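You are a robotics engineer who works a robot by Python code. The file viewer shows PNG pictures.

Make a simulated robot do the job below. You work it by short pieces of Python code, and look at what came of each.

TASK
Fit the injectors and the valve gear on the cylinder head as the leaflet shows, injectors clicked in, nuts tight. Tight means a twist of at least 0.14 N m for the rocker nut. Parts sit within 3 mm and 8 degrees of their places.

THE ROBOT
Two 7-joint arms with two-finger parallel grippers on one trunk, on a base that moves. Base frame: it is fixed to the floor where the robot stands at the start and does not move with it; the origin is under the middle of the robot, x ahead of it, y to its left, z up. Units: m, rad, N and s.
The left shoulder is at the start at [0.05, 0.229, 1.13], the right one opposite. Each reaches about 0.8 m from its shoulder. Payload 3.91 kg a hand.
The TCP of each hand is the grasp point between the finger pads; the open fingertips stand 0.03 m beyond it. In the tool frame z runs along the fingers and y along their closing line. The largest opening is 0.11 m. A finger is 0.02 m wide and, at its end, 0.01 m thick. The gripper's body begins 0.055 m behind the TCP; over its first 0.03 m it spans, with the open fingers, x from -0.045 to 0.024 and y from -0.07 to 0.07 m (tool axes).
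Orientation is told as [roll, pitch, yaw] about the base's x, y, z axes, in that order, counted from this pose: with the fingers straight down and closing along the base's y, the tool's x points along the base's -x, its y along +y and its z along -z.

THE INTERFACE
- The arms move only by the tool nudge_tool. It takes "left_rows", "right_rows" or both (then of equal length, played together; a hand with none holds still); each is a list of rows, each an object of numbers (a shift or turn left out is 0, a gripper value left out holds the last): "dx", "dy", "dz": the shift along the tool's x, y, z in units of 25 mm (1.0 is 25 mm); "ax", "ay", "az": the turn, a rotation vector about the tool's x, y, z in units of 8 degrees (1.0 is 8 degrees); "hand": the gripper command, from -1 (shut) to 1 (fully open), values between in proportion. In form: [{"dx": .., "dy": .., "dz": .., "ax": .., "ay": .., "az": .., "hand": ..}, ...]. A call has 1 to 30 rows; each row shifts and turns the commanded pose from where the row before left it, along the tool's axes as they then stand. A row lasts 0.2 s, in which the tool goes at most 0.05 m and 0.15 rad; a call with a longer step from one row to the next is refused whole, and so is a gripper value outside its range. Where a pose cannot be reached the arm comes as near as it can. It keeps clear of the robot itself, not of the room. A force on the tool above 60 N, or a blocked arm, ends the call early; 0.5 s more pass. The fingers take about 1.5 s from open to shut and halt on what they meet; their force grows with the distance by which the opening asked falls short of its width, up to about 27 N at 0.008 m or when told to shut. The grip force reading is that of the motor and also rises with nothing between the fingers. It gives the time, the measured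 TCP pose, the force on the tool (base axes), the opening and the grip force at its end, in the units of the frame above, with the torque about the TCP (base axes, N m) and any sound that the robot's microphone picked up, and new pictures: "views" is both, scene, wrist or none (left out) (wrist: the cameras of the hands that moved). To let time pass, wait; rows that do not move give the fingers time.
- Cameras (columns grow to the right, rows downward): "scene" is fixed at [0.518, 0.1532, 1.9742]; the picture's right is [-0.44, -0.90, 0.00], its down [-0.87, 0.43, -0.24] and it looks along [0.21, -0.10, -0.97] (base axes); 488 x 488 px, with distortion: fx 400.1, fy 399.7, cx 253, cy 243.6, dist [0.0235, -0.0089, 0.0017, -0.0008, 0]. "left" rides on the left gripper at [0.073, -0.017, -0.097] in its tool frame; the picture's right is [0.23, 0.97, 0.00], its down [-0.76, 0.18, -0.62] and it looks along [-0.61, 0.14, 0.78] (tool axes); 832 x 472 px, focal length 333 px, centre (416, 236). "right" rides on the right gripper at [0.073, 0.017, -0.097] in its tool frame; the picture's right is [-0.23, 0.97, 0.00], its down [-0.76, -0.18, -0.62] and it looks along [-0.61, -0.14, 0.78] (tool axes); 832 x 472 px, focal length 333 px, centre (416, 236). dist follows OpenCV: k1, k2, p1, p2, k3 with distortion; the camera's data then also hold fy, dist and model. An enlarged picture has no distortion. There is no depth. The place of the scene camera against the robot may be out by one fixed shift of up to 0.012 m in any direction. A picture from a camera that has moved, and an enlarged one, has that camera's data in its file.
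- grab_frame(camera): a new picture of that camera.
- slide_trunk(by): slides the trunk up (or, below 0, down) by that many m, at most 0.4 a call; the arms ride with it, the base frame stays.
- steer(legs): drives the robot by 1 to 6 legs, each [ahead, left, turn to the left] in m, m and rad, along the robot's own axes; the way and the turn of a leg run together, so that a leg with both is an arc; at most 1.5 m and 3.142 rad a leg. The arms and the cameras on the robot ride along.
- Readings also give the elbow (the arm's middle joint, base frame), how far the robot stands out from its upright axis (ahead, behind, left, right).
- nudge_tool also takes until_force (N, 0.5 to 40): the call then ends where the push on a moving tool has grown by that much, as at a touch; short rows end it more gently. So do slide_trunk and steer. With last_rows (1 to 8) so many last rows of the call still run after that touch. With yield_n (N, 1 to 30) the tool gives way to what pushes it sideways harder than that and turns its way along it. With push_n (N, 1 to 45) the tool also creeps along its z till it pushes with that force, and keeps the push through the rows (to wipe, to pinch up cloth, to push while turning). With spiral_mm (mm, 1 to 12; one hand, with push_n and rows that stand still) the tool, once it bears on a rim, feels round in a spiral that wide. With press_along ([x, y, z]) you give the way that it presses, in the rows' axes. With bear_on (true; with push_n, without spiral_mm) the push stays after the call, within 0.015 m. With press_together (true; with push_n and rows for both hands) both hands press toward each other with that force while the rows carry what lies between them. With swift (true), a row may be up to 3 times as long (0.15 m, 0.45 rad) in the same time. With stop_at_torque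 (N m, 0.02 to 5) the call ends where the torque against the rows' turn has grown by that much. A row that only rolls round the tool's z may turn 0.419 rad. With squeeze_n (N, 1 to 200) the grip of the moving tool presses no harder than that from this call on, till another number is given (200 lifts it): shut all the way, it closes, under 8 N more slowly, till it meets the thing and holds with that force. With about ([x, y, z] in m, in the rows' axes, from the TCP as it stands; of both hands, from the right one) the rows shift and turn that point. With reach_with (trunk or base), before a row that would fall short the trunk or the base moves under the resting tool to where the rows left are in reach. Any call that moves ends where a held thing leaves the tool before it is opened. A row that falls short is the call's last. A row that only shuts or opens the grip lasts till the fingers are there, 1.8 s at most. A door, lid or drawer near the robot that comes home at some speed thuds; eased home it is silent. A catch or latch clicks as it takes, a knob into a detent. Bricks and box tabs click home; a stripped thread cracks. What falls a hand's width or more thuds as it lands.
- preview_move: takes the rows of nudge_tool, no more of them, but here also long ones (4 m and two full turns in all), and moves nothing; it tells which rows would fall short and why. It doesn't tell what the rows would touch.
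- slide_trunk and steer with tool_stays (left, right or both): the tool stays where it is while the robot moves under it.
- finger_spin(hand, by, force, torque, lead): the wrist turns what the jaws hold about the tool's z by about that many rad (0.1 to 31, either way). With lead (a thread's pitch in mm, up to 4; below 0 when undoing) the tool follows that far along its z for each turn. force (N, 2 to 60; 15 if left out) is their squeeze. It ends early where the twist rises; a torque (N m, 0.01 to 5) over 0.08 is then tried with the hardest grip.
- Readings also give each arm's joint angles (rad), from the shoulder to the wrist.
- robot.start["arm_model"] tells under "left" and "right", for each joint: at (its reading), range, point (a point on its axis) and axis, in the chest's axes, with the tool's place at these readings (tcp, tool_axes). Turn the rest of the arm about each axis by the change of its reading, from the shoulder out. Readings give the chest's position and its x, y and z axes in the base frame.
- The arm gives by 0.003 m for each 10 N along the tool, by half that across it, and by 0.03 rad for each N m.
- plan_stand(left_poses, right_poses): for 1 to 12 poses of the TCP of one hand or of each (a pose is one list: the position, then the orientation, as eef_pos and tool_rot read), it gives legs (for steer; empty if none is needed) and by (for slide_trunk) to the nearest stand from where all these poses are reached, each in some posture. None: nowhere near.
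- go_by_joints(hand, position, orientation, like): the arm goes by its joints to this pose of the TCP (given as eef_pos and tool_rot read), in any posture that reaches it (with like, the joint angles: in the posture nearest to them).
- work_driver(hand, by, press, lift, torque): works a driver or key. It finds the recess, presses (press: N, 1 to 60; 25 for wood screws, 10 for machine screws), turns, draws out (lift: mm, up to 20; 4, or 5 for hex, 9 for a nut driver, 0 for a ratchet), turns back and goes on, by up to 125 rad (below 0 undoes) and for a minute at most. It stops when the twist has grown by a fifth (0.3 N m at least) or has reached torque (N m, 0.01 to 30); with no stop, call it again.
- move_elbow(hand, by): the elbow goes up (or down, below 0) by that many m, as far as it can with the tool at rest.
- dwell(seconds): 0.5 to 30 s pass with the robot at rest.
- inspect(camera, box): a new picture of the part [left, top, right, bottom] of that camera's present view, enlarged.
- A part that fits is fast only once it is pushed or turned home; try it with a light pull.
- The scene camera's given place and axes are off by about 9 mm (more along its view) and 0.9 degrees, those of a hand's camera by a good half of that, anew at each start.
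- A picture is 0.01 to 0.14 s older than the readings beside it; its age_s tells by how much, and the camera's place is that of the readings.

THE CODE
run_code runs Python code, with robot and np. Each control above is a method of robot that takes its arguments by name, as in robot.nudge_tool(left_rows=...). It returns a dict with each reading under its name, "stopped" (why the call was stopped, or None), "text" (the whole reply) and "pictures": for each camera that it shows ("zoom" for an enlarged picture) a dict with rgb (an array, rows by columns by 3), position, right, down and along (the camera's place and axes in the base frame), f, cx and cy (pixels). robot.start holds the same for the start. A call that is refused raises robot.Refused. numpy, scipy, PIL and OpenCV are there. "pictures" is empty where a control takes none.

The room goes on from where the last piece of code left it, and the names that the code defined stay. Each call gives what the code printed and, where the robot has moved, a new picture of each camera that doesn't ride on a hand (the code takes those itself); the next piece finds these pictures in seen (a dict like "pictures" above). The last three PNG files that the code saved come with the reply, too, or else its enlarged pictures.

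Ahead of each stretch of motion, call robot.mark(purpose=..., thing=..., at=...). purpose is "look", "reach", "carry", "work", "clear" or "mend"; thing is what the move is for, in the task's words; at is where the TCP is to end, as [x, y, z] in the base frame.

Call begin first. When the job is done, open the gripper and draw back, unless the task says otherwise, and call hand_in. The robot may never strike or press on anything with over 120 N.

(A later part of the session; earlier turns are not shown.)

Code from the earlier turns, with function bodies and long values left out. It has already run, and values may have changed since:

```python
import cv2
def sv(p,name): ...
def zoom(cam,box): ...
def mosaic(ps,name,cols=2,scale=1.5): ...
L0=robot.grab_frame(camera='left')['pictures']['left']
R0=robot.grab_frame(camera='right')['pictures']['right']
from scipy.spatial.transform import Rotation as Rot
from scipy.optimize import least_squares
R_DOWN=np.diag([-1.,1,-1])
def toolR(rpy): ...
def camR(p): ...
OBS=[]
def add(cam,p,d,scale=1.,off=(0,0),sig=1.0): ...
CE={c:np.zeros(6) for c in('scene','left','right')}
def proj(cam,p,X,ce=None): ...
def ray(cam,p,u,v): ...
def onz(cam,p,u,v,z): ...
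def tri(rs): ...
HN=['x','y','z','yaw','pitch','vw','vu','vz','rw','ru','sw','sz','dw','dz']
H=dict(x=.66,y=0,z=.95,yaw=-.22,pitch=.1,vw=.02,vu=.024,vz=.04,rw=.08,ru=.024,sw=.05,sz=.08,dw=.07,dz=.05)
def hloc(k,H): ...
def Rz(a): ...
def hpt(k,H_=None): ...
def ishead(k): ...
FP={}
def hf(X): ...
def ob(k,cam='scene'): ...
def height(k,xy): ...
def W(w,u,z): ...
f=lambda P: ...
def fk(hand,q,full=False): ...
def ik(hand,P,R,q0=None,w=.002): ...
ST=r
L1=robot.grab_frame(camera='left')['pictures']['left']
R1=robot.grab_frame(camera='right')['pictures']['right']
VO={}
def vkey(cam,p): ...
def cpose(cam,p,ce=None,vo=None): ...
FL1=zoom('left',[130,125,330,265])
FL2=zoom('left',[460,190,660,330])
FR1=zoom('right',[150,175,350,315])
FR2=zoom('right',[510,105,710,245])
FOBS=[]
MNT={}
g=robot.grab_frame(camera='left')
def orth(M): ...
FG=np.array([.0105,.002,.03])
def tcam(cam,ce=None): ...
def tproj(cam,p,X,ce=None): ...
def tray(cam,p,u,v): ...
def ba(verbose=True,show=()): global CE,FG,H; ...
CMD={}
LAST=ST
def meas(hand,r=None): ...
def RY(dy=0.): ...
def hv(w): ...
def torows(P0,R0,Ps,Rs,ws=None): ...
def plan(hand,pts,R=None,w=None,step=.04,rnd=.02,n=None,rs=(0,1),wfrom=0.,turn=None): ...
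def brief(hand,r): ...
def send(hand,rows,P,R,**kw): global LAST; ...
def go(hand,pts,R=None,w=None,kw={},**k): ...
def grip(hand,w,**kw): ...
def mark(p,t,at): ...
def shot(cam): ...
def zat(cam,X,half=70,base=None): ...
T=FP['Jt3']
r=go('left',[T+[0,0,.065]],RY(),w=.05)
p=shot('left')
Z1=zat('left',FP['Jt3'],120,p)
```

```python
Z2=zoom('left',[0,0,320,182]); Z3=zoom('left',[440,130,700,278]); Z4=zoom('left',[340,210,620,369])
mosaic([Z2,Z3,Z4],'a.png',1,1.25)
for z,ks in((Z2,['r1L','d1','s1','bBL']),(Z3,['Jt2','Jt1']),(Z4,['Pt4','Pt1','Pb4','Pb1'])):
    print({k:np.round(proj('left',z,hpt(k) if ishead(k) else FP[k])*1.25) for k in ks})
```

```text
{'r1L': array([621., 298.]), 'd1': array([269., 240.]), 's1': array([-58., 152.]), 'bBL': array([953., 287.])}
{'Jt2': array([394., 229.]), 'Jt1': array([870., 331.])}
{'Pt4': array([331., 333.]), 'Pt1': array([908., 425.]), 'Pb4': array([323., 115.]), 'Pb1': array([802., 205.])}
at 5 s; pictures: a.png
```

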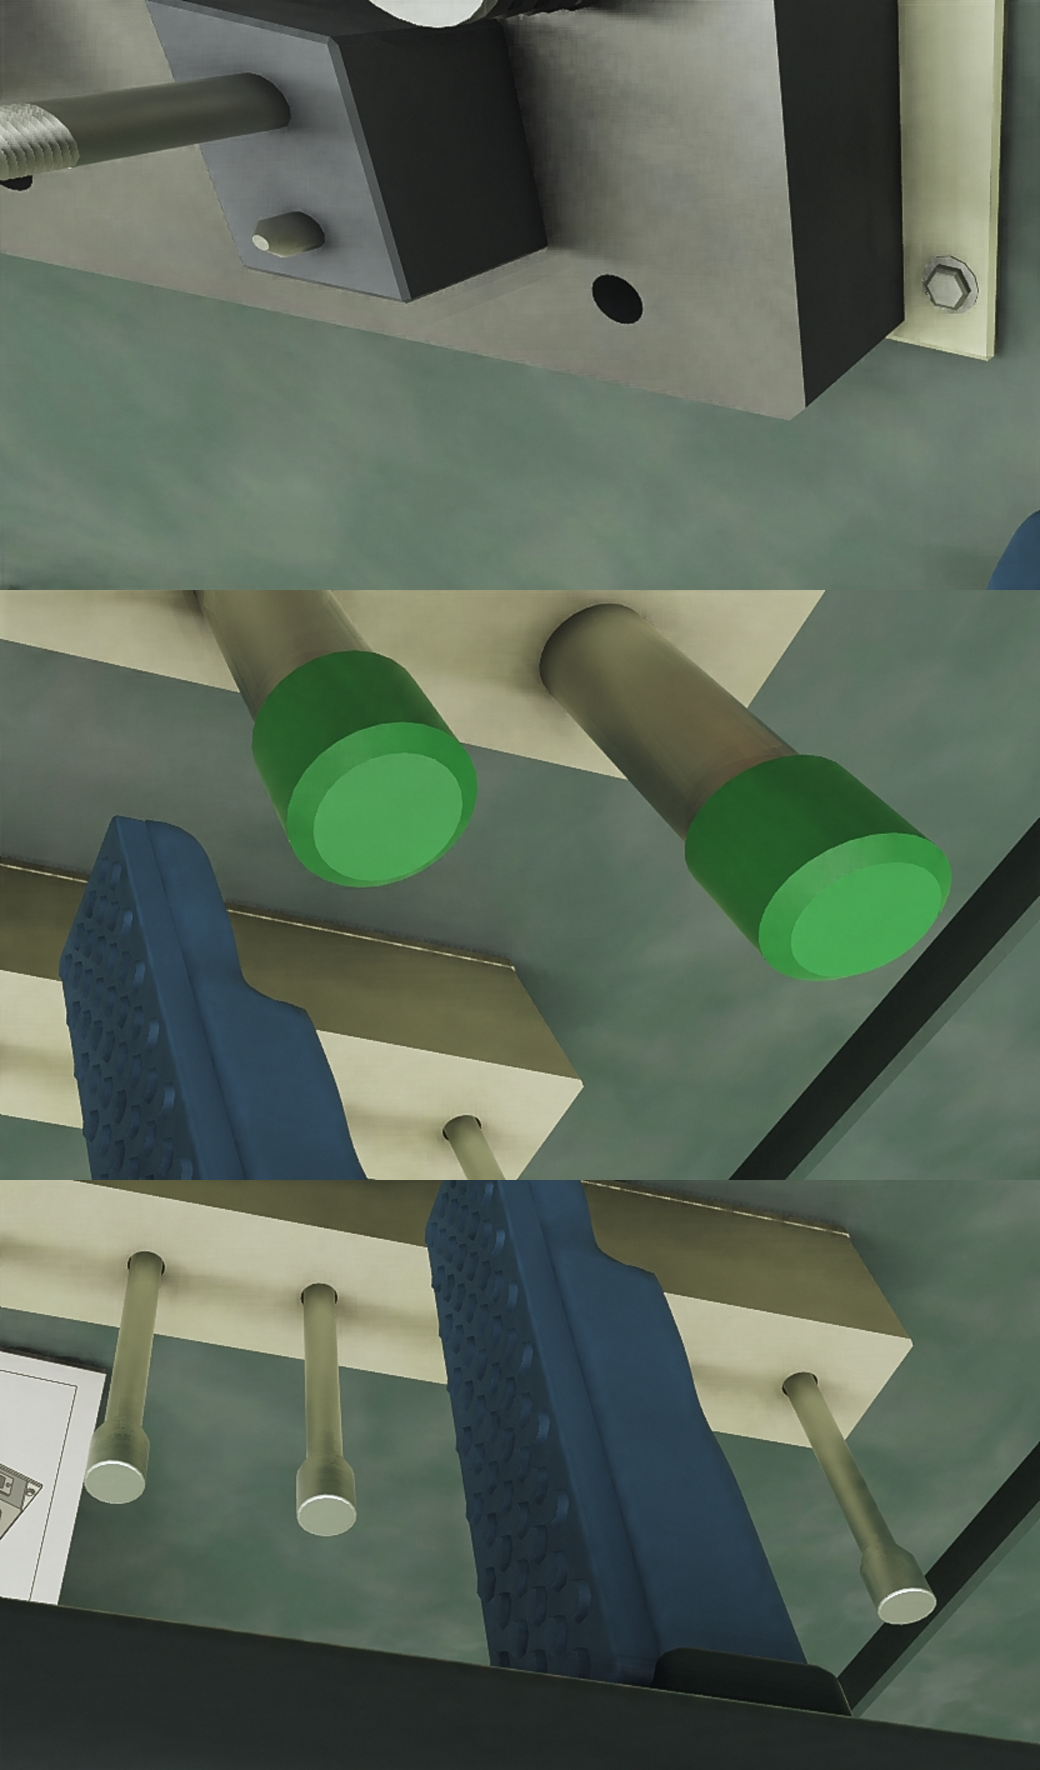

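```python
add('left',Z1,dict(Jt3=(617,361)),1.5,sig=1.5)
add('left',Z2,dict(r1L=(617.5,299),d1=(261,242),bBL=(946,287)),1.25)
add('left',Z3,dict(Jt2=(388,817),Jt1=(866,920)),1.25,(0,590),sig=1.2)
add('left',Z4,dict(Pt5=(115,1482),Pt4=(326,1515),Pt1=(907,1606),Pb5=(146,1265),Pb4=(319,1297),Pb1=(800,1385)),1.25,(0,1180))
FOBS+=[('left',Z1,1,-1,.0496,309/1.5,373/1.5),('left',Z1,1,1,.0496,957/1.5,507/1.5),('left',Z3,-1,1,.0496,58/1.25,(972-590)/1.25)]
ba(show=['Jt','Pt'])
def tcp_of(cam,p):
    c,R=cpose(cam,p); ct,Rt=tcam(cam); RR=R@Rt.T; return c-RR@ct,RR
P,R=tcp_of('left',Z1); print(hf(P),hf(CMD['left'][0]),hf(meas('left')[0]), R.T@(FP['Jt3']-P), Rot.from_matrix(R@RY().T).as_rotvec())
```

```text
x=0.6907(0.0007) y=-0.0948(0.0004) z=0.8638(0.0019) yaw=-0.2138(0.0013) pitch=0.1199(0.0002) vw=0.0220(0.0001) vu=0.0260(0.0001) vz=0.0525(0.0003) rw=0.0899(0.0002) ru=0.0261(0.0001) sw=0.0518(0.0002) sz=0.0972(0.0004) dw=0.0719(0.0002) dz=0.0543(0.0004)
{'scene': array([ 0.0013, -0.0018,  0.0253, -0.0064, -0.0028, -0.005 ]), 'left': array([ 0.0069, -0.0002,  0.0022,  0.0083, -0.0063,  0.003 ]), 'right': array([-0.0003,  0.0033,  0.0094, -0.0059,  0.003 ,  0.003 ])}
sd [0.0003 0.001  0.0015 0.0018 0.0015 0.0013 0.0003 0.0011 0.0015 0.0019 0.0015 0.0014]
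rms 0.44629574729185784 FG [0.0099 0.0012 0.0275] [0.0001 0.0004 0.0016]
finger res [ 0.2  0.4 -0.   1.3 -0.6 -0.3 -0.3  0.2 -0.1 -0.1  0.3 -0.2  0.1 -0.2  0.2  0.2 -0.5  0.1  0.3  0.1  0.5 -2.1]
Jt1 [0.8475 0.3321 0.9559] [0.0627 0.4505 0.092 ]
Jt2 [0.8316 0.2586 0.9558] [0.0628 0.3753 0.092 ]
Jt3 [0.8155 0.185  0.9562] [0.0626 0.3    0.0924]
Pt1 [0.995  0.3509 0.9231] [0.2028 0.5002 0.0593]
Pt2 [0.9847 0.3022 0.9225] [0.2031 0.4504 0.0587]
Pt4 [0.9633 0.2042 0.923 ] [0.203  0.3501 0.0592]
Pt5 [0.9526 0.1553 0.923 ] [0.2029 0.3    0.0592]
Pt6 [0.9419 0.1063 0.9232] [0.2028 0.2499 0.0594]
[0.0612 0.3008 0.158 ] [0.0612 0.3005 0.1583] [0.0604 0.301  0.1573] [-0.0014 -0.001   0.0656] [ 0.0017 -0.0005  0.0037]
at 5 s; pictures: none, as the robot has not moved
```

```python
CMD['left']=(P,R)
T=FP['Jt3']+[0,0,.002]
r=go('left',[T],RY(),step=.025)
r=grip('left',0)
p=shot('left'); Z1=zoom('left',[290,100,550,330]); mosaic([Z1],'a.png',1,1.5)
```

```text
t 6.2 left hf [0.0635 0.2995 0.0947] err mm [ 0.9 -0.4  0.3] rot [ 0.002  0.001 -0.004] F [0.1, 0.4, 0.2] M [-0.01, -0.02, -0.01] w 0.0496 0.0 stop None
   >> left joints allow a turn about the tool's z of: [0.698, -5.236]
t 6.9 left hf [0.0637 0.2995 0.0946] err mm [ 1.  -0.5  0.2] rot [ 0.     0.001 -0.005] F [-1.4, -0.4, 0.0] M [-0.02, -0.01, -0.02] w 0.0253 26.4 stop None
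   >> left joints allow a turn about the tool's z of: [0.698, -5.236]
at 7 s; pictures: scene, a.png
```

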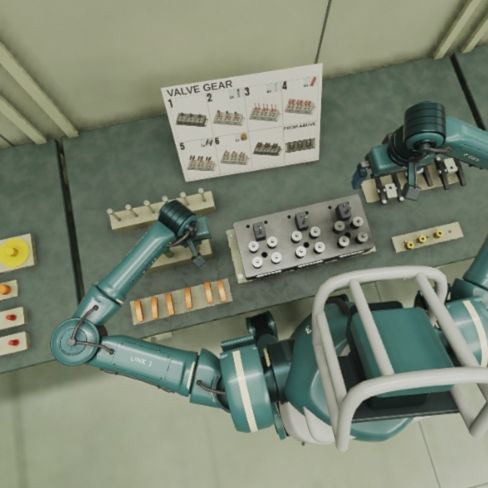

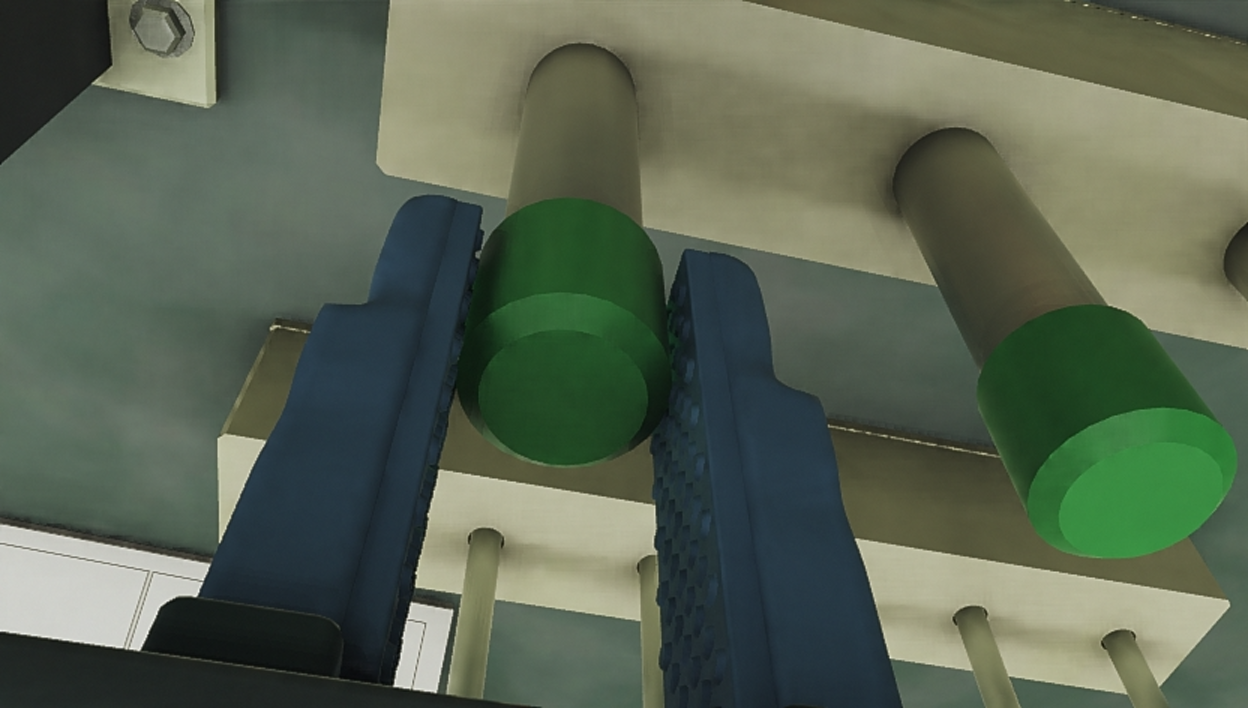

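```python
add('left',Z1,dict(Jt2=(1141,495),bBL=(154,27),Pb5=(486,540),Pb2=(971,617),Pb1=(1119,641)),1.5,sig=1.2)
FOBS+=[('left',Z1,1,-1,.0253,483/1.5,205/1.5),('left',Z1,1,1,.0253,685/1.5,248/1.5)]
ZG=Z1
def go2(l,r_,**kw):
    global LAST
    n=max(len(plan('left',**l)[0]),len(plan('right',**r_)[0]))
    a,PA,RA=plan('left',n=n,**l); b,PB,RB=plan('right',n=n,**r_)
    r=robot.nudge_tool(left_rows=a,right_rows=b,**kw); LAST=r; CMD['left']=(PA,RA); CMD['right']=(PB,RB); brief('left',r); brief('right',r); return r
c=hf(CMD['left'][0])
mark('carry','injector',W(0,-.12,.235))
r=go2(dict(pts=[W(c[0],c[1],.235),W(0,.19,.24)],step=.03,rnd=.03),dict(pts=[W(.155,-.39,.15)],R=RY(-np.pi/2),w=.07))
p=shot('left'); sv(p,'a.png'); Z1=zoom('left',[290,20,550,250]); mosaic([Z1],'b.png',1,1.5); sv(shot('right'),'c.png')
```

```text
t 9.9 left hf [0.0005 0.19   0.24  ] err mm [ 0.5 -0.  -0. ] rot [ 0.     0.001 -0.005] F [-0.7, -0.5, -2.8] M [0.05, 0.01, -0.01] w 0.0253 27.6 stop None
   >> left joints allow a turn about the tool's z of: [1.222, -5.236]
   >> right joints allow a turn about the tool's z of: [4.189, -1.745]
t 9.9 right hf [ 0.1566 -0.3906  0.1491] err mm [ 1.6 -0.6 -0.9] rot [ 0.001 -0.004 -0.004] F [0.2, -0.8, 0.7] M [-0.02, 0.03, -0.03] w 0.0699 0.0 stop None
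   >> left joints allow a turn about the tool's z of: [1.222, -5.236]
   >> right joints allow a turn about the tool's z of: [4.189, -1.745]
at 10 s; pictures: scene, a.png, b.png, c.png
```

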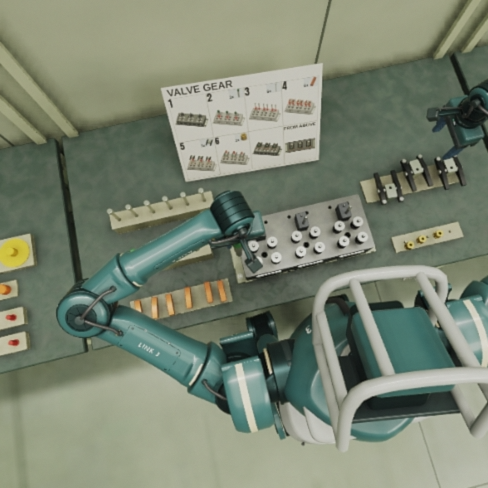

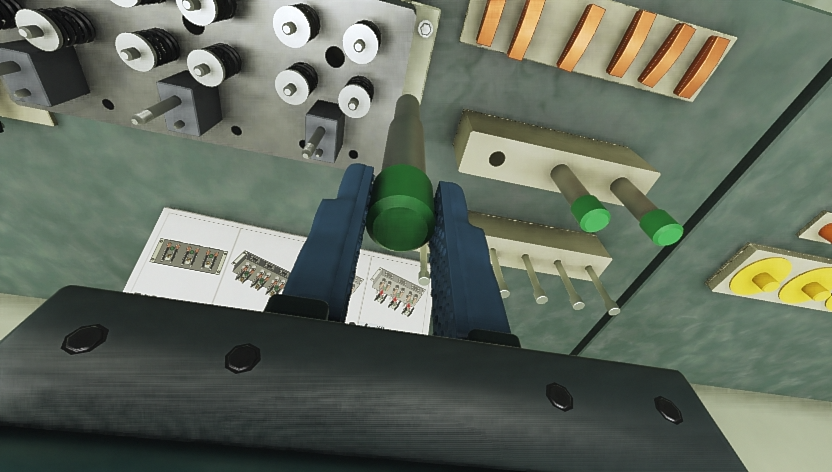

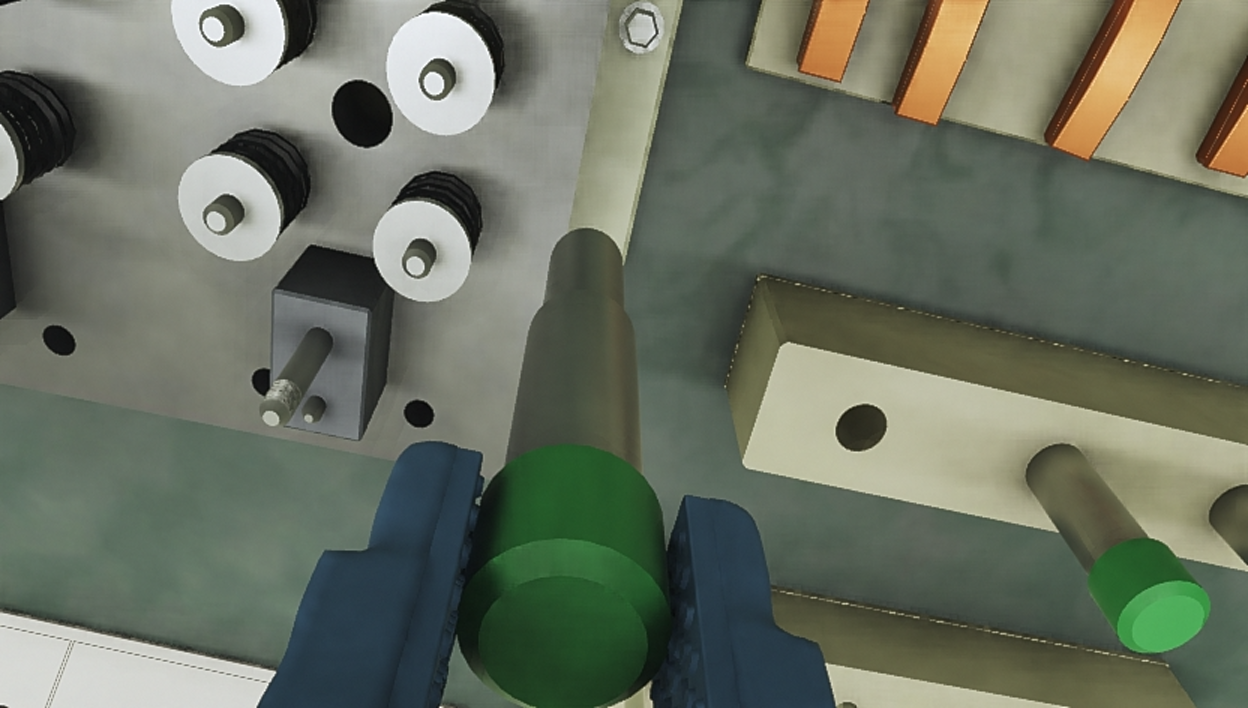

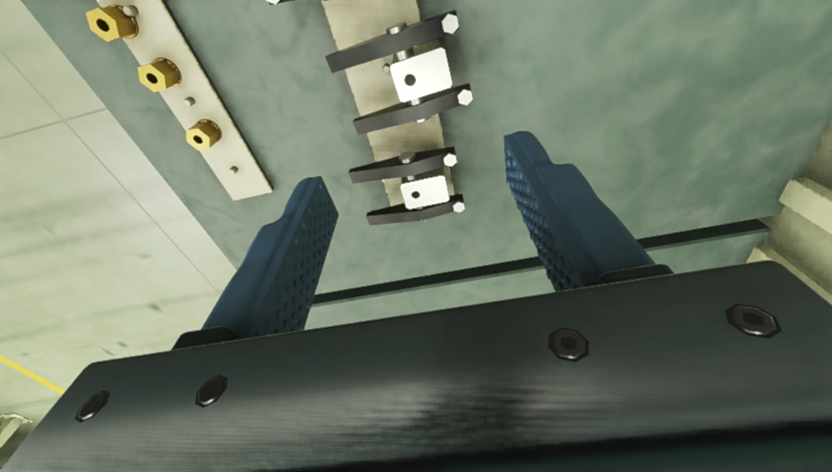

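```python
add('left',Z1,dict(v1FR=(213,29),v1FL=(434,82),v1BR=(216,221),v1BL=(416,265),i1=(362,113.5),s1=(271,418),d1=(309,418),r1L=(419,413.5),r2L=(59.5,340),Jt2=(1166,623),Jb3=(861,427),bFL=(641,28)),1.5)
Z2=zoom('left',[0,0,260,148]); Z3=zoom('left',[470,0,750,159])
def circ(c,r,n=72,R=np.eye(3)):
    t=np.linspace(0,2*np.pi,n+1); return np.asarray(c)+(np.c_[np.cos(t),np.sin(t),0*t]*r)@R.T
def overlay(p,curves,scale=1.5,marks={}):
    im=cv2.resize(np.asarray(p['rgb']).astype(np.uint8),None,fx=scale,fy=scale,interpolation=cv2.INTER_CUBIC)
    for uv,col in curves: cv2.polylines(im,[np.round((np.asarray(uv)*scale-.5)*8).astype(np.int32)],False,col,1,cv2.LINE_AA,3)
    for k,uv in marks.items():
        q=np.asarray(uv)*scale-.5
        if np.all(np.abs(q)<5000): cv2.drawMarker(im,(int(round(q[0])),int(round(q[1]))),(255,0,0),cv2.MARKER_CROSS,9,1)
    return dict(rgb=im)
ba(show=['Jt'])
c,d=tray('left',Z1,563/1.5,640/1.5); top=c+d*(.002-c[2])/d[2]; print('top in tool',top)
P,R=tcp_of('left',ZG); print('from grasp view',R.T@(FP['Jt3']-P),R.T@[0,0,-1])
RED=(255,0,0);YEL=(255,255,0);CY=(0,255,255)
cs=[(tproj('left',Z1,circ([top[0],top[1],.002+z],r_)),RED) for z,r_ in((0,.010),(.003,.013),(.022,.013),(.094,.010),(.14,.0075))]
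mosaic([overlay(Z1,cs)],'a.png',1,1); mosaic([Z2,Z3],'b.png',1,1.5)
```

```text
x=0.6908(0.0006) y=-0.0951(0.0003) z=0.8636(0.0018) yaw=-0.2138(0.0012) pitch=0.1199(0.0001) vw=0.0220(0.0001) vu=0.0260(0.0001) vz=0.0525(0.0003) rw=0.0899(0.0002) ru=0.0261(0.0001) sw=0.0518(0.0001) sz=0.0973(0.0004) dw=0.0719(0.0001) dz=0.0543(0.0003)
{'scene': array([ 0.0012, -0.0024,  0.026 , -0.0067, -0.0026, -0.005 ]), 'left': array([ 0.0068, -0.0001,  0.0026,  0.0089, -0.0056,  0.0031]), 'right': array([-0.0003,  0.0033,  0.0097, -0.0057,  0.0029,  0.003 ])}
sd [0.0002 0.001  0.0014 0.0017 0.0014 0.0012 0.0003 0.001  0.0014 0.0019 0.0015 0.0013]
rms 0.46829132015575586 FG [0.0098 0.0011 0.0274] [0.0001 0.0002 0.0016]
finger res [ 0.2  0.3 -0.   1.3 -0.5 -0.3 -0.3  0.2 -0.1 -0.1  0.3 -0.2  0.2 -0.3  0.2  0.2 -0.1  0.   0.1 -0.   0.3 -2.2 -0.5  0.4  0.2  0. ]
Jt1 [0.8476 0.3317 0.9557] [0.0628 0.4503 0.092 ]
Jt2 [0.8319 0.2584 0.9551] [0.063  0.3753 0.0915]
Jt3 [0.8156 0.1846 0.956 ] [0.0627 0.2998 0.0924]
top in tool [ 0.0011 -0.0002  0.002 ]
from grasp view [ 0.0012 -0.0007  0.0015] [ 0.0005 -0.0007  1.    ]
at 10 s; pictures: a.png, b.png
```

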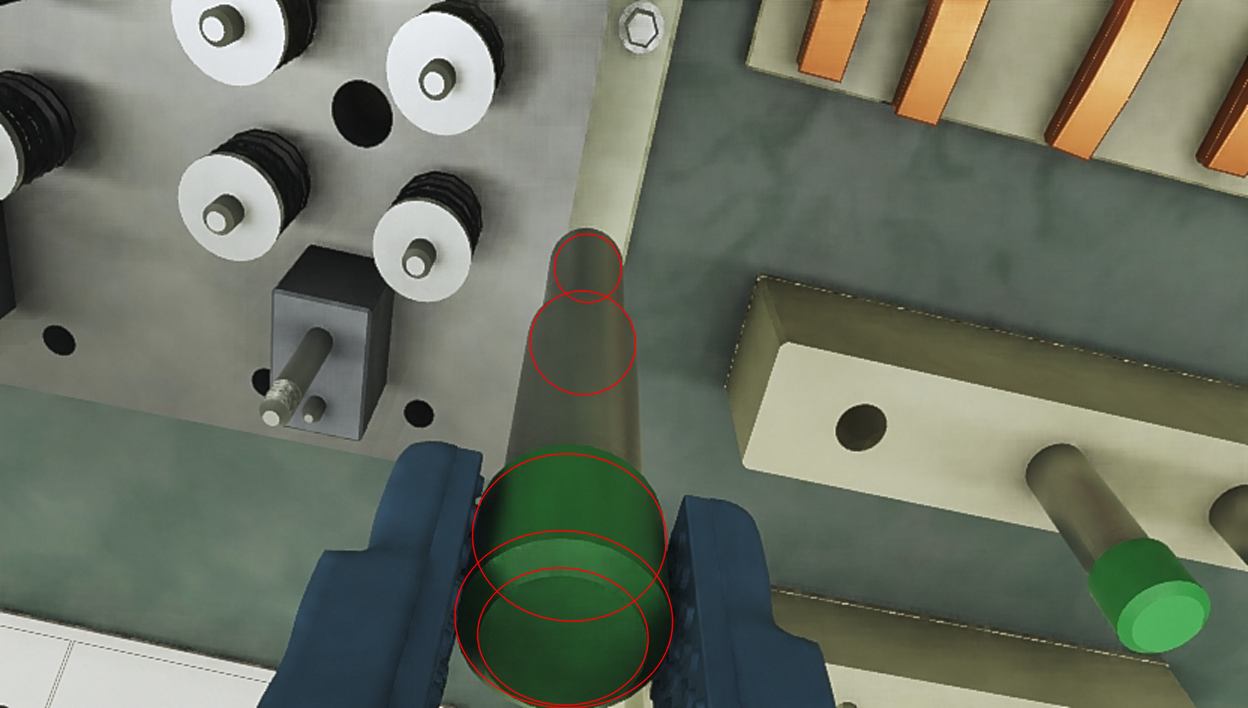

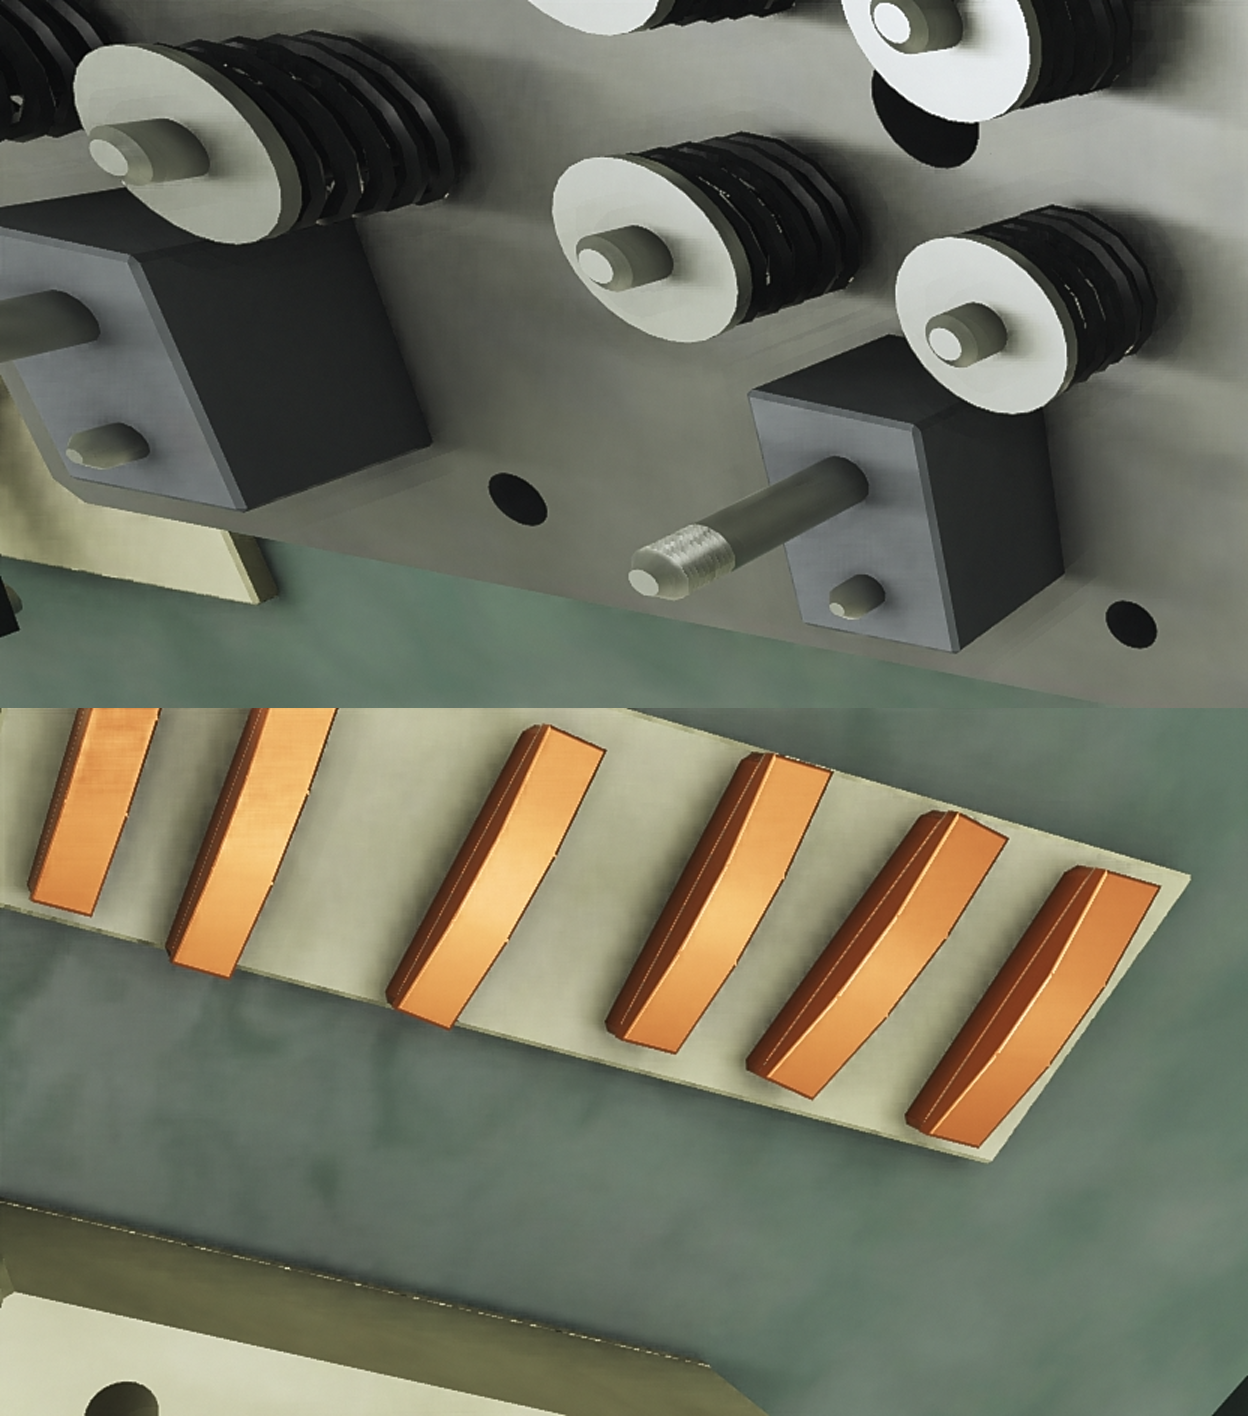

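```python
add('left',Z2,dict(v3BL=(108,157),v2BR=(595,267),v2BL=(944,346),v2FL=(891,22),s2=(644,583),d2=(837,609),d3=(74,455),r3L=(518,499),r2L=(1131,624)),1.5)
ZB=Z3
ba(False)
P,R=tcp_of('left',Z1); CMD['left']=(P,R); print(hf(P),Rot.from_matrix(R@RY().T).as_rotvec())
off=RY()@np.array([.0007,-.0003,0])
r=go('left',[hpt('i3')-off+[0,0,.24],hpt('i3')-off+[0,0,.168]],RY(),rnd=.02)
p=shot('left'); Z1=zoom('left',[290,20,530,156]); 
marks={k:proj('left',Z1,hpt(k)) for k in ['i3','v3FL','v3FR','v3BL','v3BR','s3','r3L','r3R']}
print({k:np.round(v*1.5) for k,v in marks.items()})
mosaic([Z1],'a.png',1,1.5); sv(p,'b.png')
```

```text
[0.0001 0.1891 0.2405] [ 0.002  -0.0012 -0.0059]
t 12.8 left hf [ 0.0019 -0.1195  0.1671] err mm [ 1.2  0.1 -0.9] rot [-0.003 -0.     0.004] F [-0.5, 0.3, -3.7] M [0.0, -0.02, -0.02] w 0.0253 26.7 stop None
   >> left joints allow a turn about the tool's z of: [1.396, -3.84]
{'i3': array([622., 386.]), 'v3FL': array([874., 375.]), 'v3FR': array([428., 263.]), 'v3BL': array([772., 720.]), 'v3BR': array([376., 633.]), 's3': array([ 512., 1062.]), 'r3L': array([656., 937.]), 'r3R': array([365., 878.])}
at 13 s; pictures: scene, a.png, b.png
```

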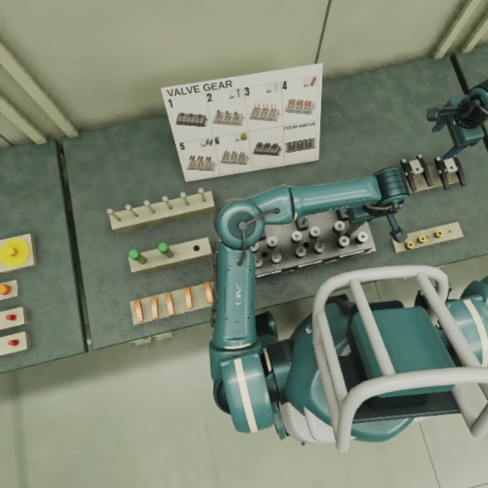

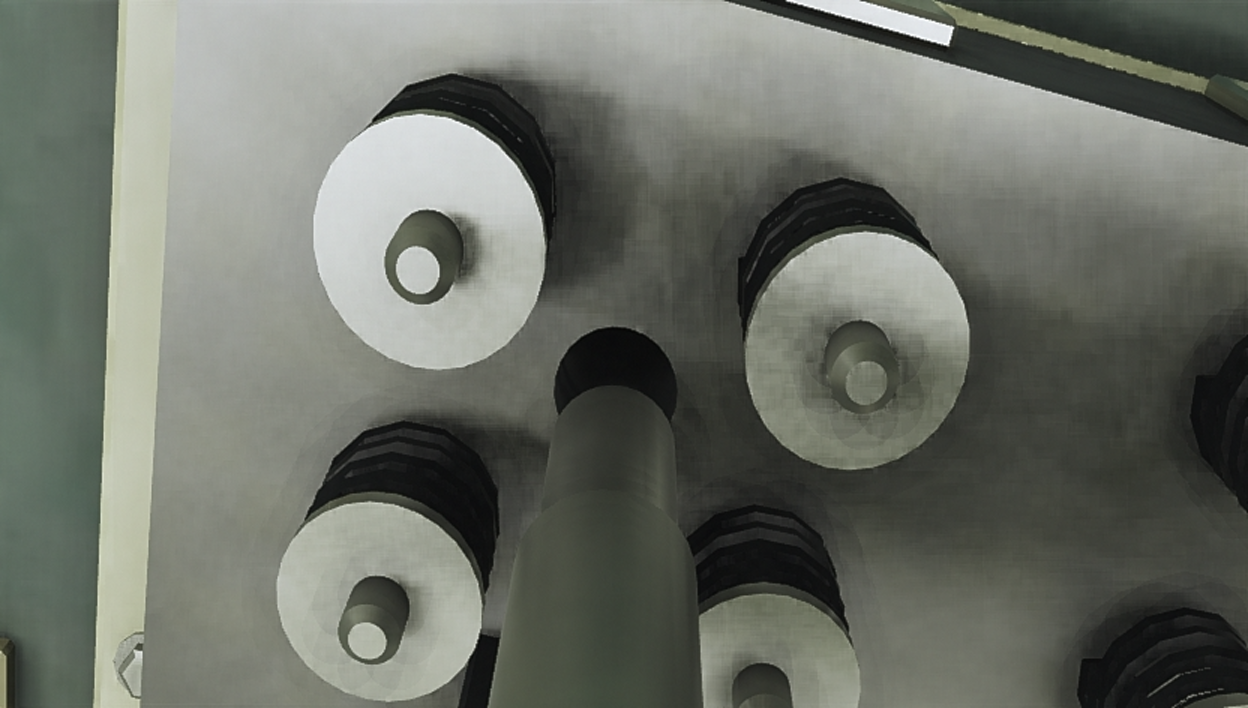

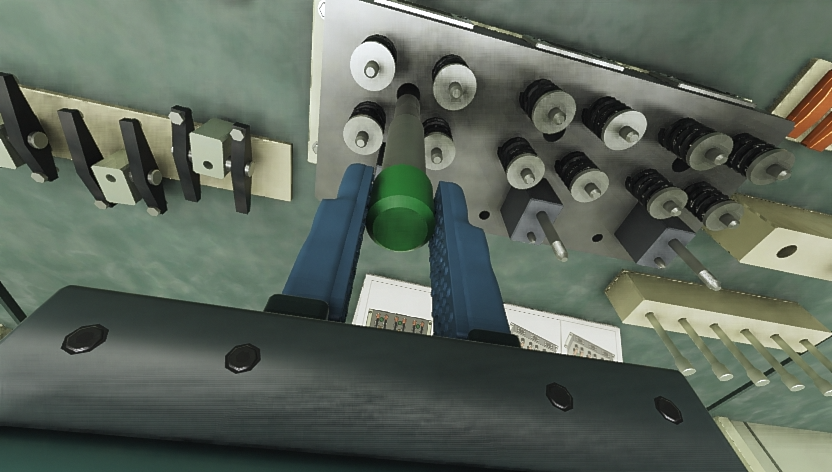

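```python
from scipy.ndimage import map_coordinates, gaussian_filter
add('left',Z1,dict(v3FR=(417,270),v3FL=(866,382),v3BR=(367,641),i3=(616,392)),1.5,sig=1.2)
def gray(p):
    if '_g' not in p: p['_g']=gaussian_filter(np.asarray(p['rgb']).astype(float),(1,1,0))
    return p['_g']
def edges(p,uv,nrm,rng,pol=0,thr=4):
    """strongest edge along each normal; pol=+1: brighter outside, -1: darker outside"""
    g=gray(p); t=np.arange(-rng,rng+.01,.5); X=uv[:,None,:]+t[None,:,None]*nrm[:,None,:]
    ok=(X[...,0].min(1)>2)&(X[...,0].max(1)<g.shape[1]-2)&(X[...,1].min(1)>2)&(X[...,1].max(1)<g.shape[0]-2)
    I=np.stack([map_coordinates(g[...,k],[X[...,1]-.5,X[...,0]-.5],order=1,mode='nearest') for k in range(3)],-1)
    D=np.gradient(I,.5,axis=1); S=np.sqrt((D**2).mean(-1)) if pol==0 else pol*D.mean(-1)
    j=S.argmax(1); m=S[np.arange(len(j)),j]; ok&=(m>thr)&(j>0)&(j<len(t)-1); j=np.clip(j,1,len(t)-2); i=np.arange(len(j))
    a,b,c=S[i,j-1],S[i,j],S[i,j+1]; dl=.5*(a-c)/np.where(np.abs(a-2*b+c)>1e-9,a-2*b+c,-1e-9)
    return uv+nrm*(t[j]+.5*np.clip(dl,-1,1))[:,None],ok
def pin(p,q): return np.stack([p['cx']+p['f']*q[...,0]/q[...,2],p['cy']+p['f']*q[...,1]/q[...,2]],-1)
def efit(model,x0,sig,views,rngs=(14,8,4,3),show=False):
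    """model(x,view)-> camera-frame points (N,3), points nudged outward (N,3), polarity (N,)"""
    x=np.array(x0,float); x0=x.copy(); sig=np.array(sig,float)
    for rng in rngs:
        data=[]
        for p in views:
            q,qo,pol,qt=model(x,p); uv=pin(p,q); tg=pin(p,qt)-uv; n=np.c_[tg[:,1],-tg[:,0]]; n/=np.linalg.norm(n,axis=1)[:,None]+1e-12
            n*=np.sign(((pin(p,qo)-uv)*n).sum(1))[:,None]
            E=np.zeros_like(uv); OK=np.zeros(len(uv),bool)
            for s in(-1,0,1):
                m=(pol==s)&(q[:,2]>.02)
                if m.any(): E[m],OK[m]=edges(p,uv[m],n[m],max(2.,rng*p['f']/1150),s)
            data.append((p,E,n,OK))
        def f(x):
            r=np.concatenate([((pin(p,model(x,p)[0][OK])-E[OK])*n[OK]).sum(1)*1150/p['f'] for p,E,n,OK in data]); c=max(.7,rng/5)
            return np.r_[np.sign(r)*c*np.sqrt(np.log1p((r/c)**2))/1.5,(x-x0)/sig]
        s=least_squares(f,x,x_scale=sig,max_nfev=15); x=s.x
    r=np.concatenate([((pin(p,model(x,p)[0][OK])-E[OK])*n[OK]).sum(1)*1150/p['f'] for p,E,n,OK in data])
    sd=np.sqrt(np.diag(np.linalg.inv(s.jac.T@s.jac)))
    return x,sd,(int((np.abs(r)<1).sum()),len(r)),data
def dots(p,uv,scale=1.5,col=(255,0,0),im=None):
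    if im is None: im=cv2.resize(np.asarray(p['rgb']).astype(np.uint8),None,fx=scale,fy=scale,interpolation=cv2.INTER_CUBIC)
    for q in uv*scale-.5:
        if np.all(np.abs(q)<5000): cv2.circle(im,(int(round(q[0]*8)),int(round(q[1]*8))),8,col,-1,cv2.LINE_AA,3)
    return im
def cpts(c,r,n,pol):
    t=np.arange(n)*2*np.pi/n; d=np.c_[np.cos(t),np.sin(t),0*t]; c=np.asarray(c)
    return c+r*d,c+(r+2e-4)*d,np.full(n,pol),c+r*d+2e-4*np.c_[-d[:,1],d[:,0],0*t]
VK=['v%d%s%s'%(n,a,b) for n in(1,2,3) for a in'FB' for b in'LR']; RK=['r%d%s'%(n,b) for n in(1,2,3) for b in'LR']
HG=dict(rr=.0135,rz=.042,tr=.0024,hr=.005,ir=.0083,sr=.0022)
def headpts(G,use):
    L=[]
    for k in use:
        c=hloc(k,H)
        if k[0]=='v': L+=[cpts([c[0],c[1],G['rz']],G['rr'],28,-1),cpts(c,G['tr'],10,-1)]
        if k[0]=='r': L+=[cpts(c,G['hr'],16,1)]
        if k[0]=='i': L+=[cpts(c,G['ir'],20,1)]
        if k[0]=='s': L+=[cpts(c,G['sr'],10,-1)]
    return [np.concatenate([l[i] for l in L]) for i in range(4)]
ALLK=VK+RK+['i1','i2','i3','s1','s2','s3']
def HR(): return Rz(H['yaw']),np.array([H['x'],H['y'],H['z']])
def tocam(cam,P,R,pts):
    ct,Rt=tcam(cam); c=P+R@ct; Rc=R@Rt
    return [(a-c)@Rc if i!=2 else a for i,a in enumerate(pts)]
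def toworld(pts):
    Rh,o=HR(); return [a@Rh.T+o if i!=2 else a for i,a in enumerate(pts)]
Z2=zoom('left',[480,60,780,230]); Z3=zoom('left',[460,160,740,319])
P0,R0=tcp_of('left',Z1); GK=['rr','rz','tr','hr','ir']
def mdl(x,p): return tocam('left',P0+x[:3],Rot.from_rotvec(x[3:6]).as_matrix()@R0,toworld(headpts(dict(HG,**dict(zip(GK,x[6:]))),ALLK)))
x,sd,nn,data=efit(mdl,np.r_[np.zeros(6),[HG[k] for k in GK]],[.001]*3+[.003]*3+[.001,.002,.0005,.0005,.0005],[Z1,Z2,Z3],rngs=(14,10,8,5,4,3))
print(x,sd,nn)
mosaic([dict(rgb=dots(p,pin(p,mdl(x,p)[0]),1.25)) for p in(Z1,Z2,Z3)],'a.png',1,1)
```

```text
[-0.0005  0.0011 -0.0014 -0.0008  0.0002  0.0004  0.0135  0.0413  0.0024  0.0052  0.0089] [0.0001 0.0001 0.0001 0.0006 0.0008 0.0003 0.     0.0001 0.     0.0001 0.0001] (552, 598)
at 13 s; pictures: a.png
```

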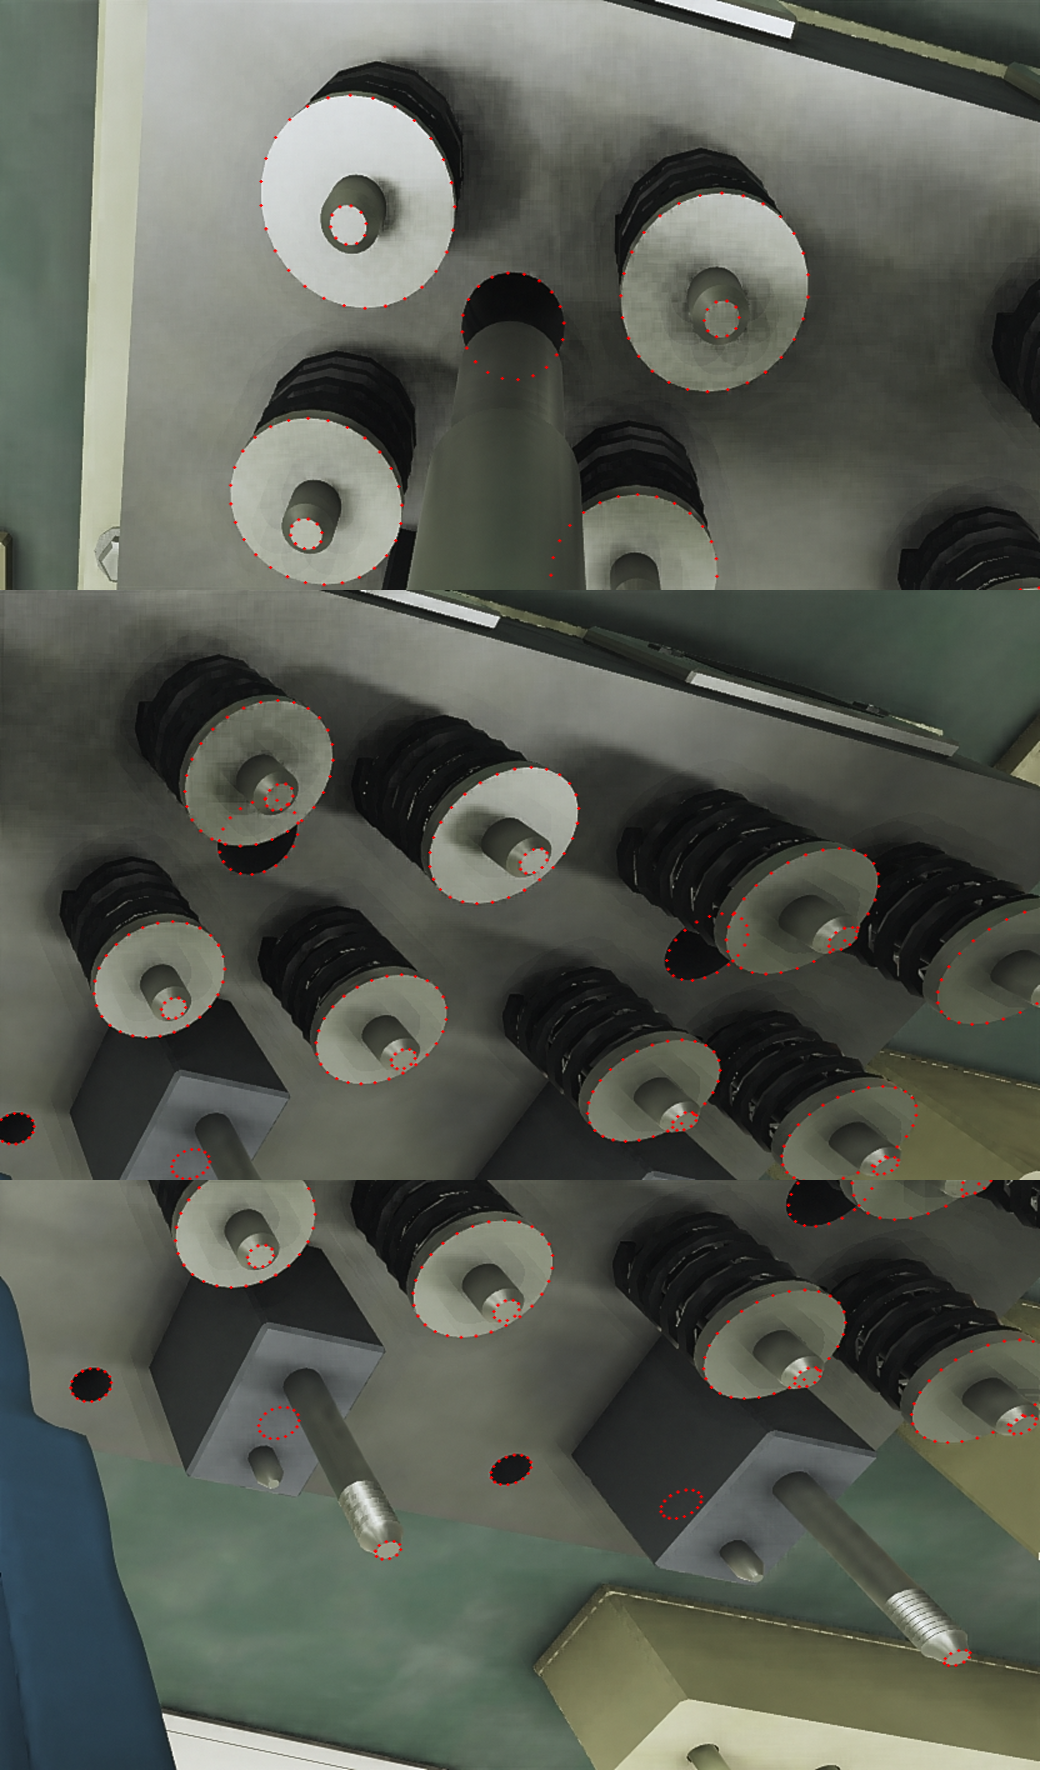

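```python
HG.update(dict(zip(GK,x[6:])))
PV,RV=P0+x[:3],Rot.from_rotvec(x[3:6]).as_matrix()@R0
print('tool',hf(PV),Rot.from_matrix(RV@RY().T).as_rotvec(),'hole in tool',RV.T@(hpt('i3')-PV))
Z4=zoom('left',[335,75,475,255])
cs=[(tproj('left',Z4,circ([.0004,-.0003,.002+z],r_)),RED) for z,r_ in((0,.010),(.003,.013),(.023,.013),(.0945,.010),(.142,.008))]
Z5=zoom('left',[345,75,475,150])
cs5=[(tproj('left',Z5,circ([.0004,-.0003,.002+z],r_)),RED) for z,r_ in((.0945,.010),(.142,.008))]
mosaic([overlay(Z4,cs),overlay(Z5,cs5)],'a.png',1,1)
```

```text
tool [ 0.0016 -0.1186  0.1679] [-0.0027 -0.0006  0.0053] hole in tool [ 0.0018 -0.0009  0.1679]
at 13 s; pictures: a.png
```

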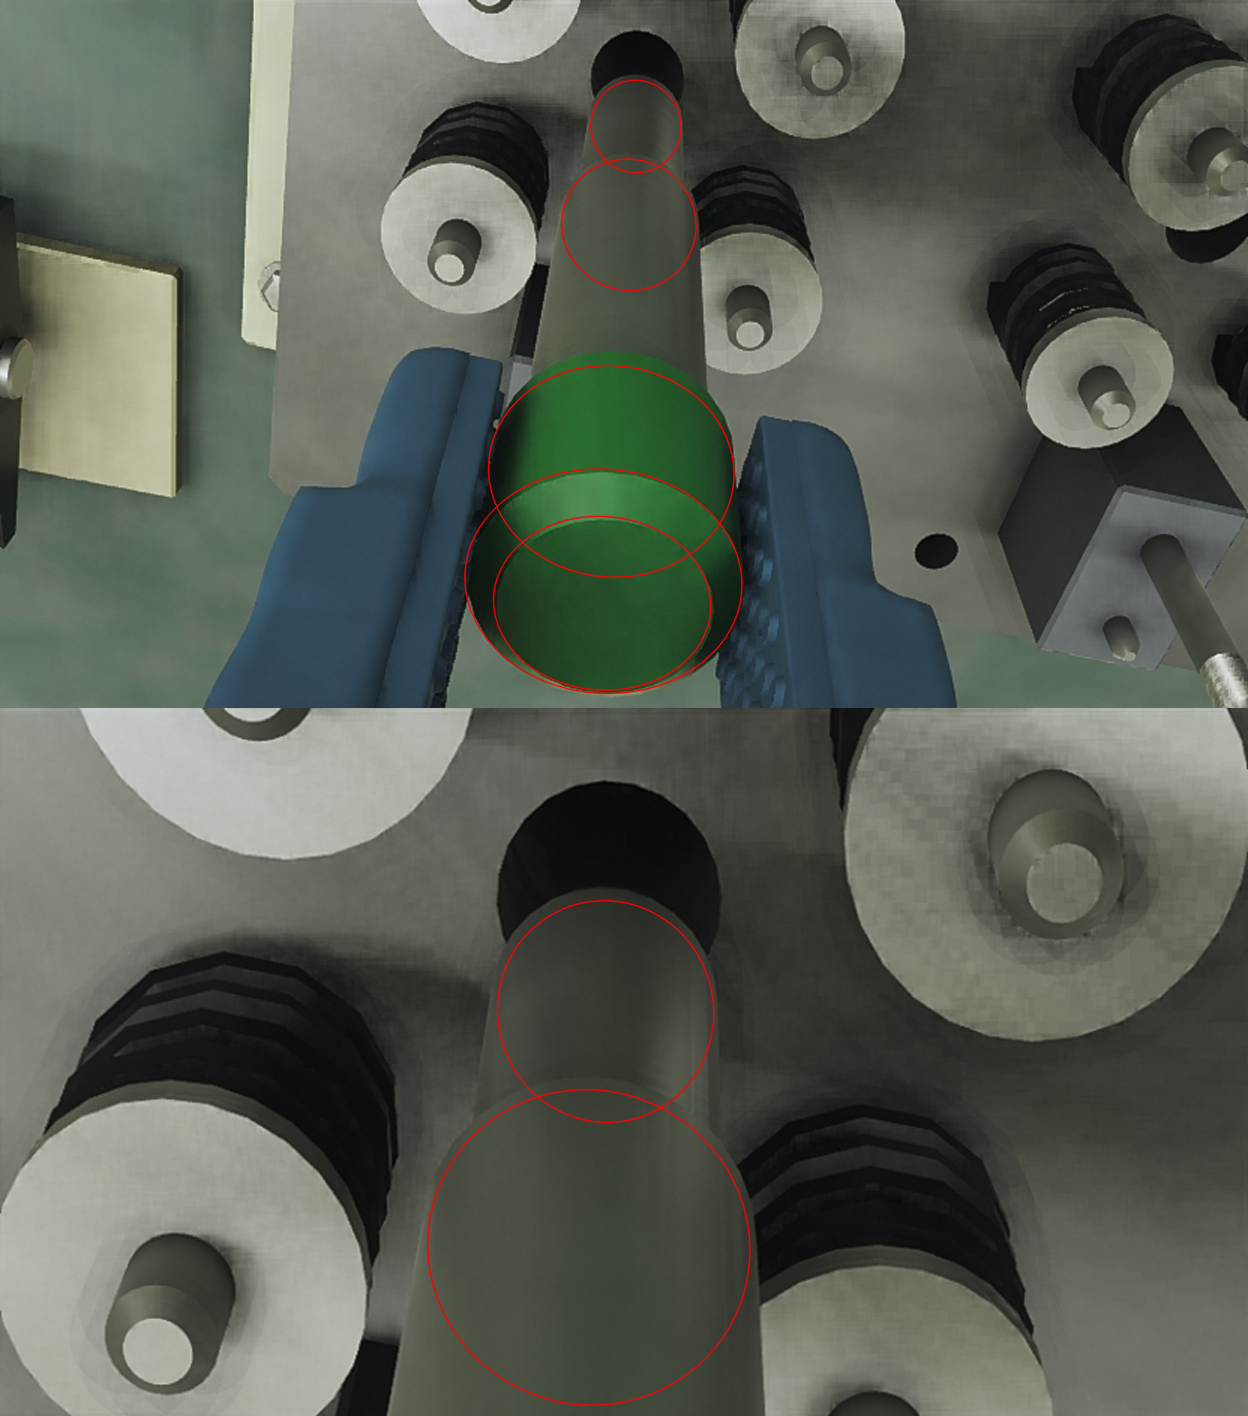

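```python
CMD['left']=(PV,RV)
tip=np.array([.0006,-.0004,.145]); Rt=RY(.005)
base=hpt('i3')-Rt@tip; base[2]=H['z']
mark('work','injector',base+[0,0,.096])
r=go('left',[base+[0,0,.160],base+[0,0,.092]],Rt,step=.005,rnd=.002,rs=(0,.15),kw=dict(until_force=10))
Z1=zoom('left',[290,60,530,260]); mosaic([Z1],'a.png',1,1.5)
```

```text
t 17.0 left hf [-0.0012 -0.1195  0.098 ] err mm [-1.8  0.   6. ] rot [-0.001 -0.001 -0.001] F [-1.3, -0.4, -4.6] M [0.04, -0.05, -0.01] w 0.0253 27.1 stop stopped in row 18 (left hand): the force on the tool changed by as much as was asked; the commanded pose now lies on the row's line, as far along as the tool got
   >> left joints allow a turn about the tool's z of: [1.396, -3.491]
   >> heard: snap
   >> stopped in row 18 (left hand): the force on the tool changed by as much as was asked; the commanded pose now lies on the row's line, as far along as the tool got
at 17 s; pictures: scene, a.png
```

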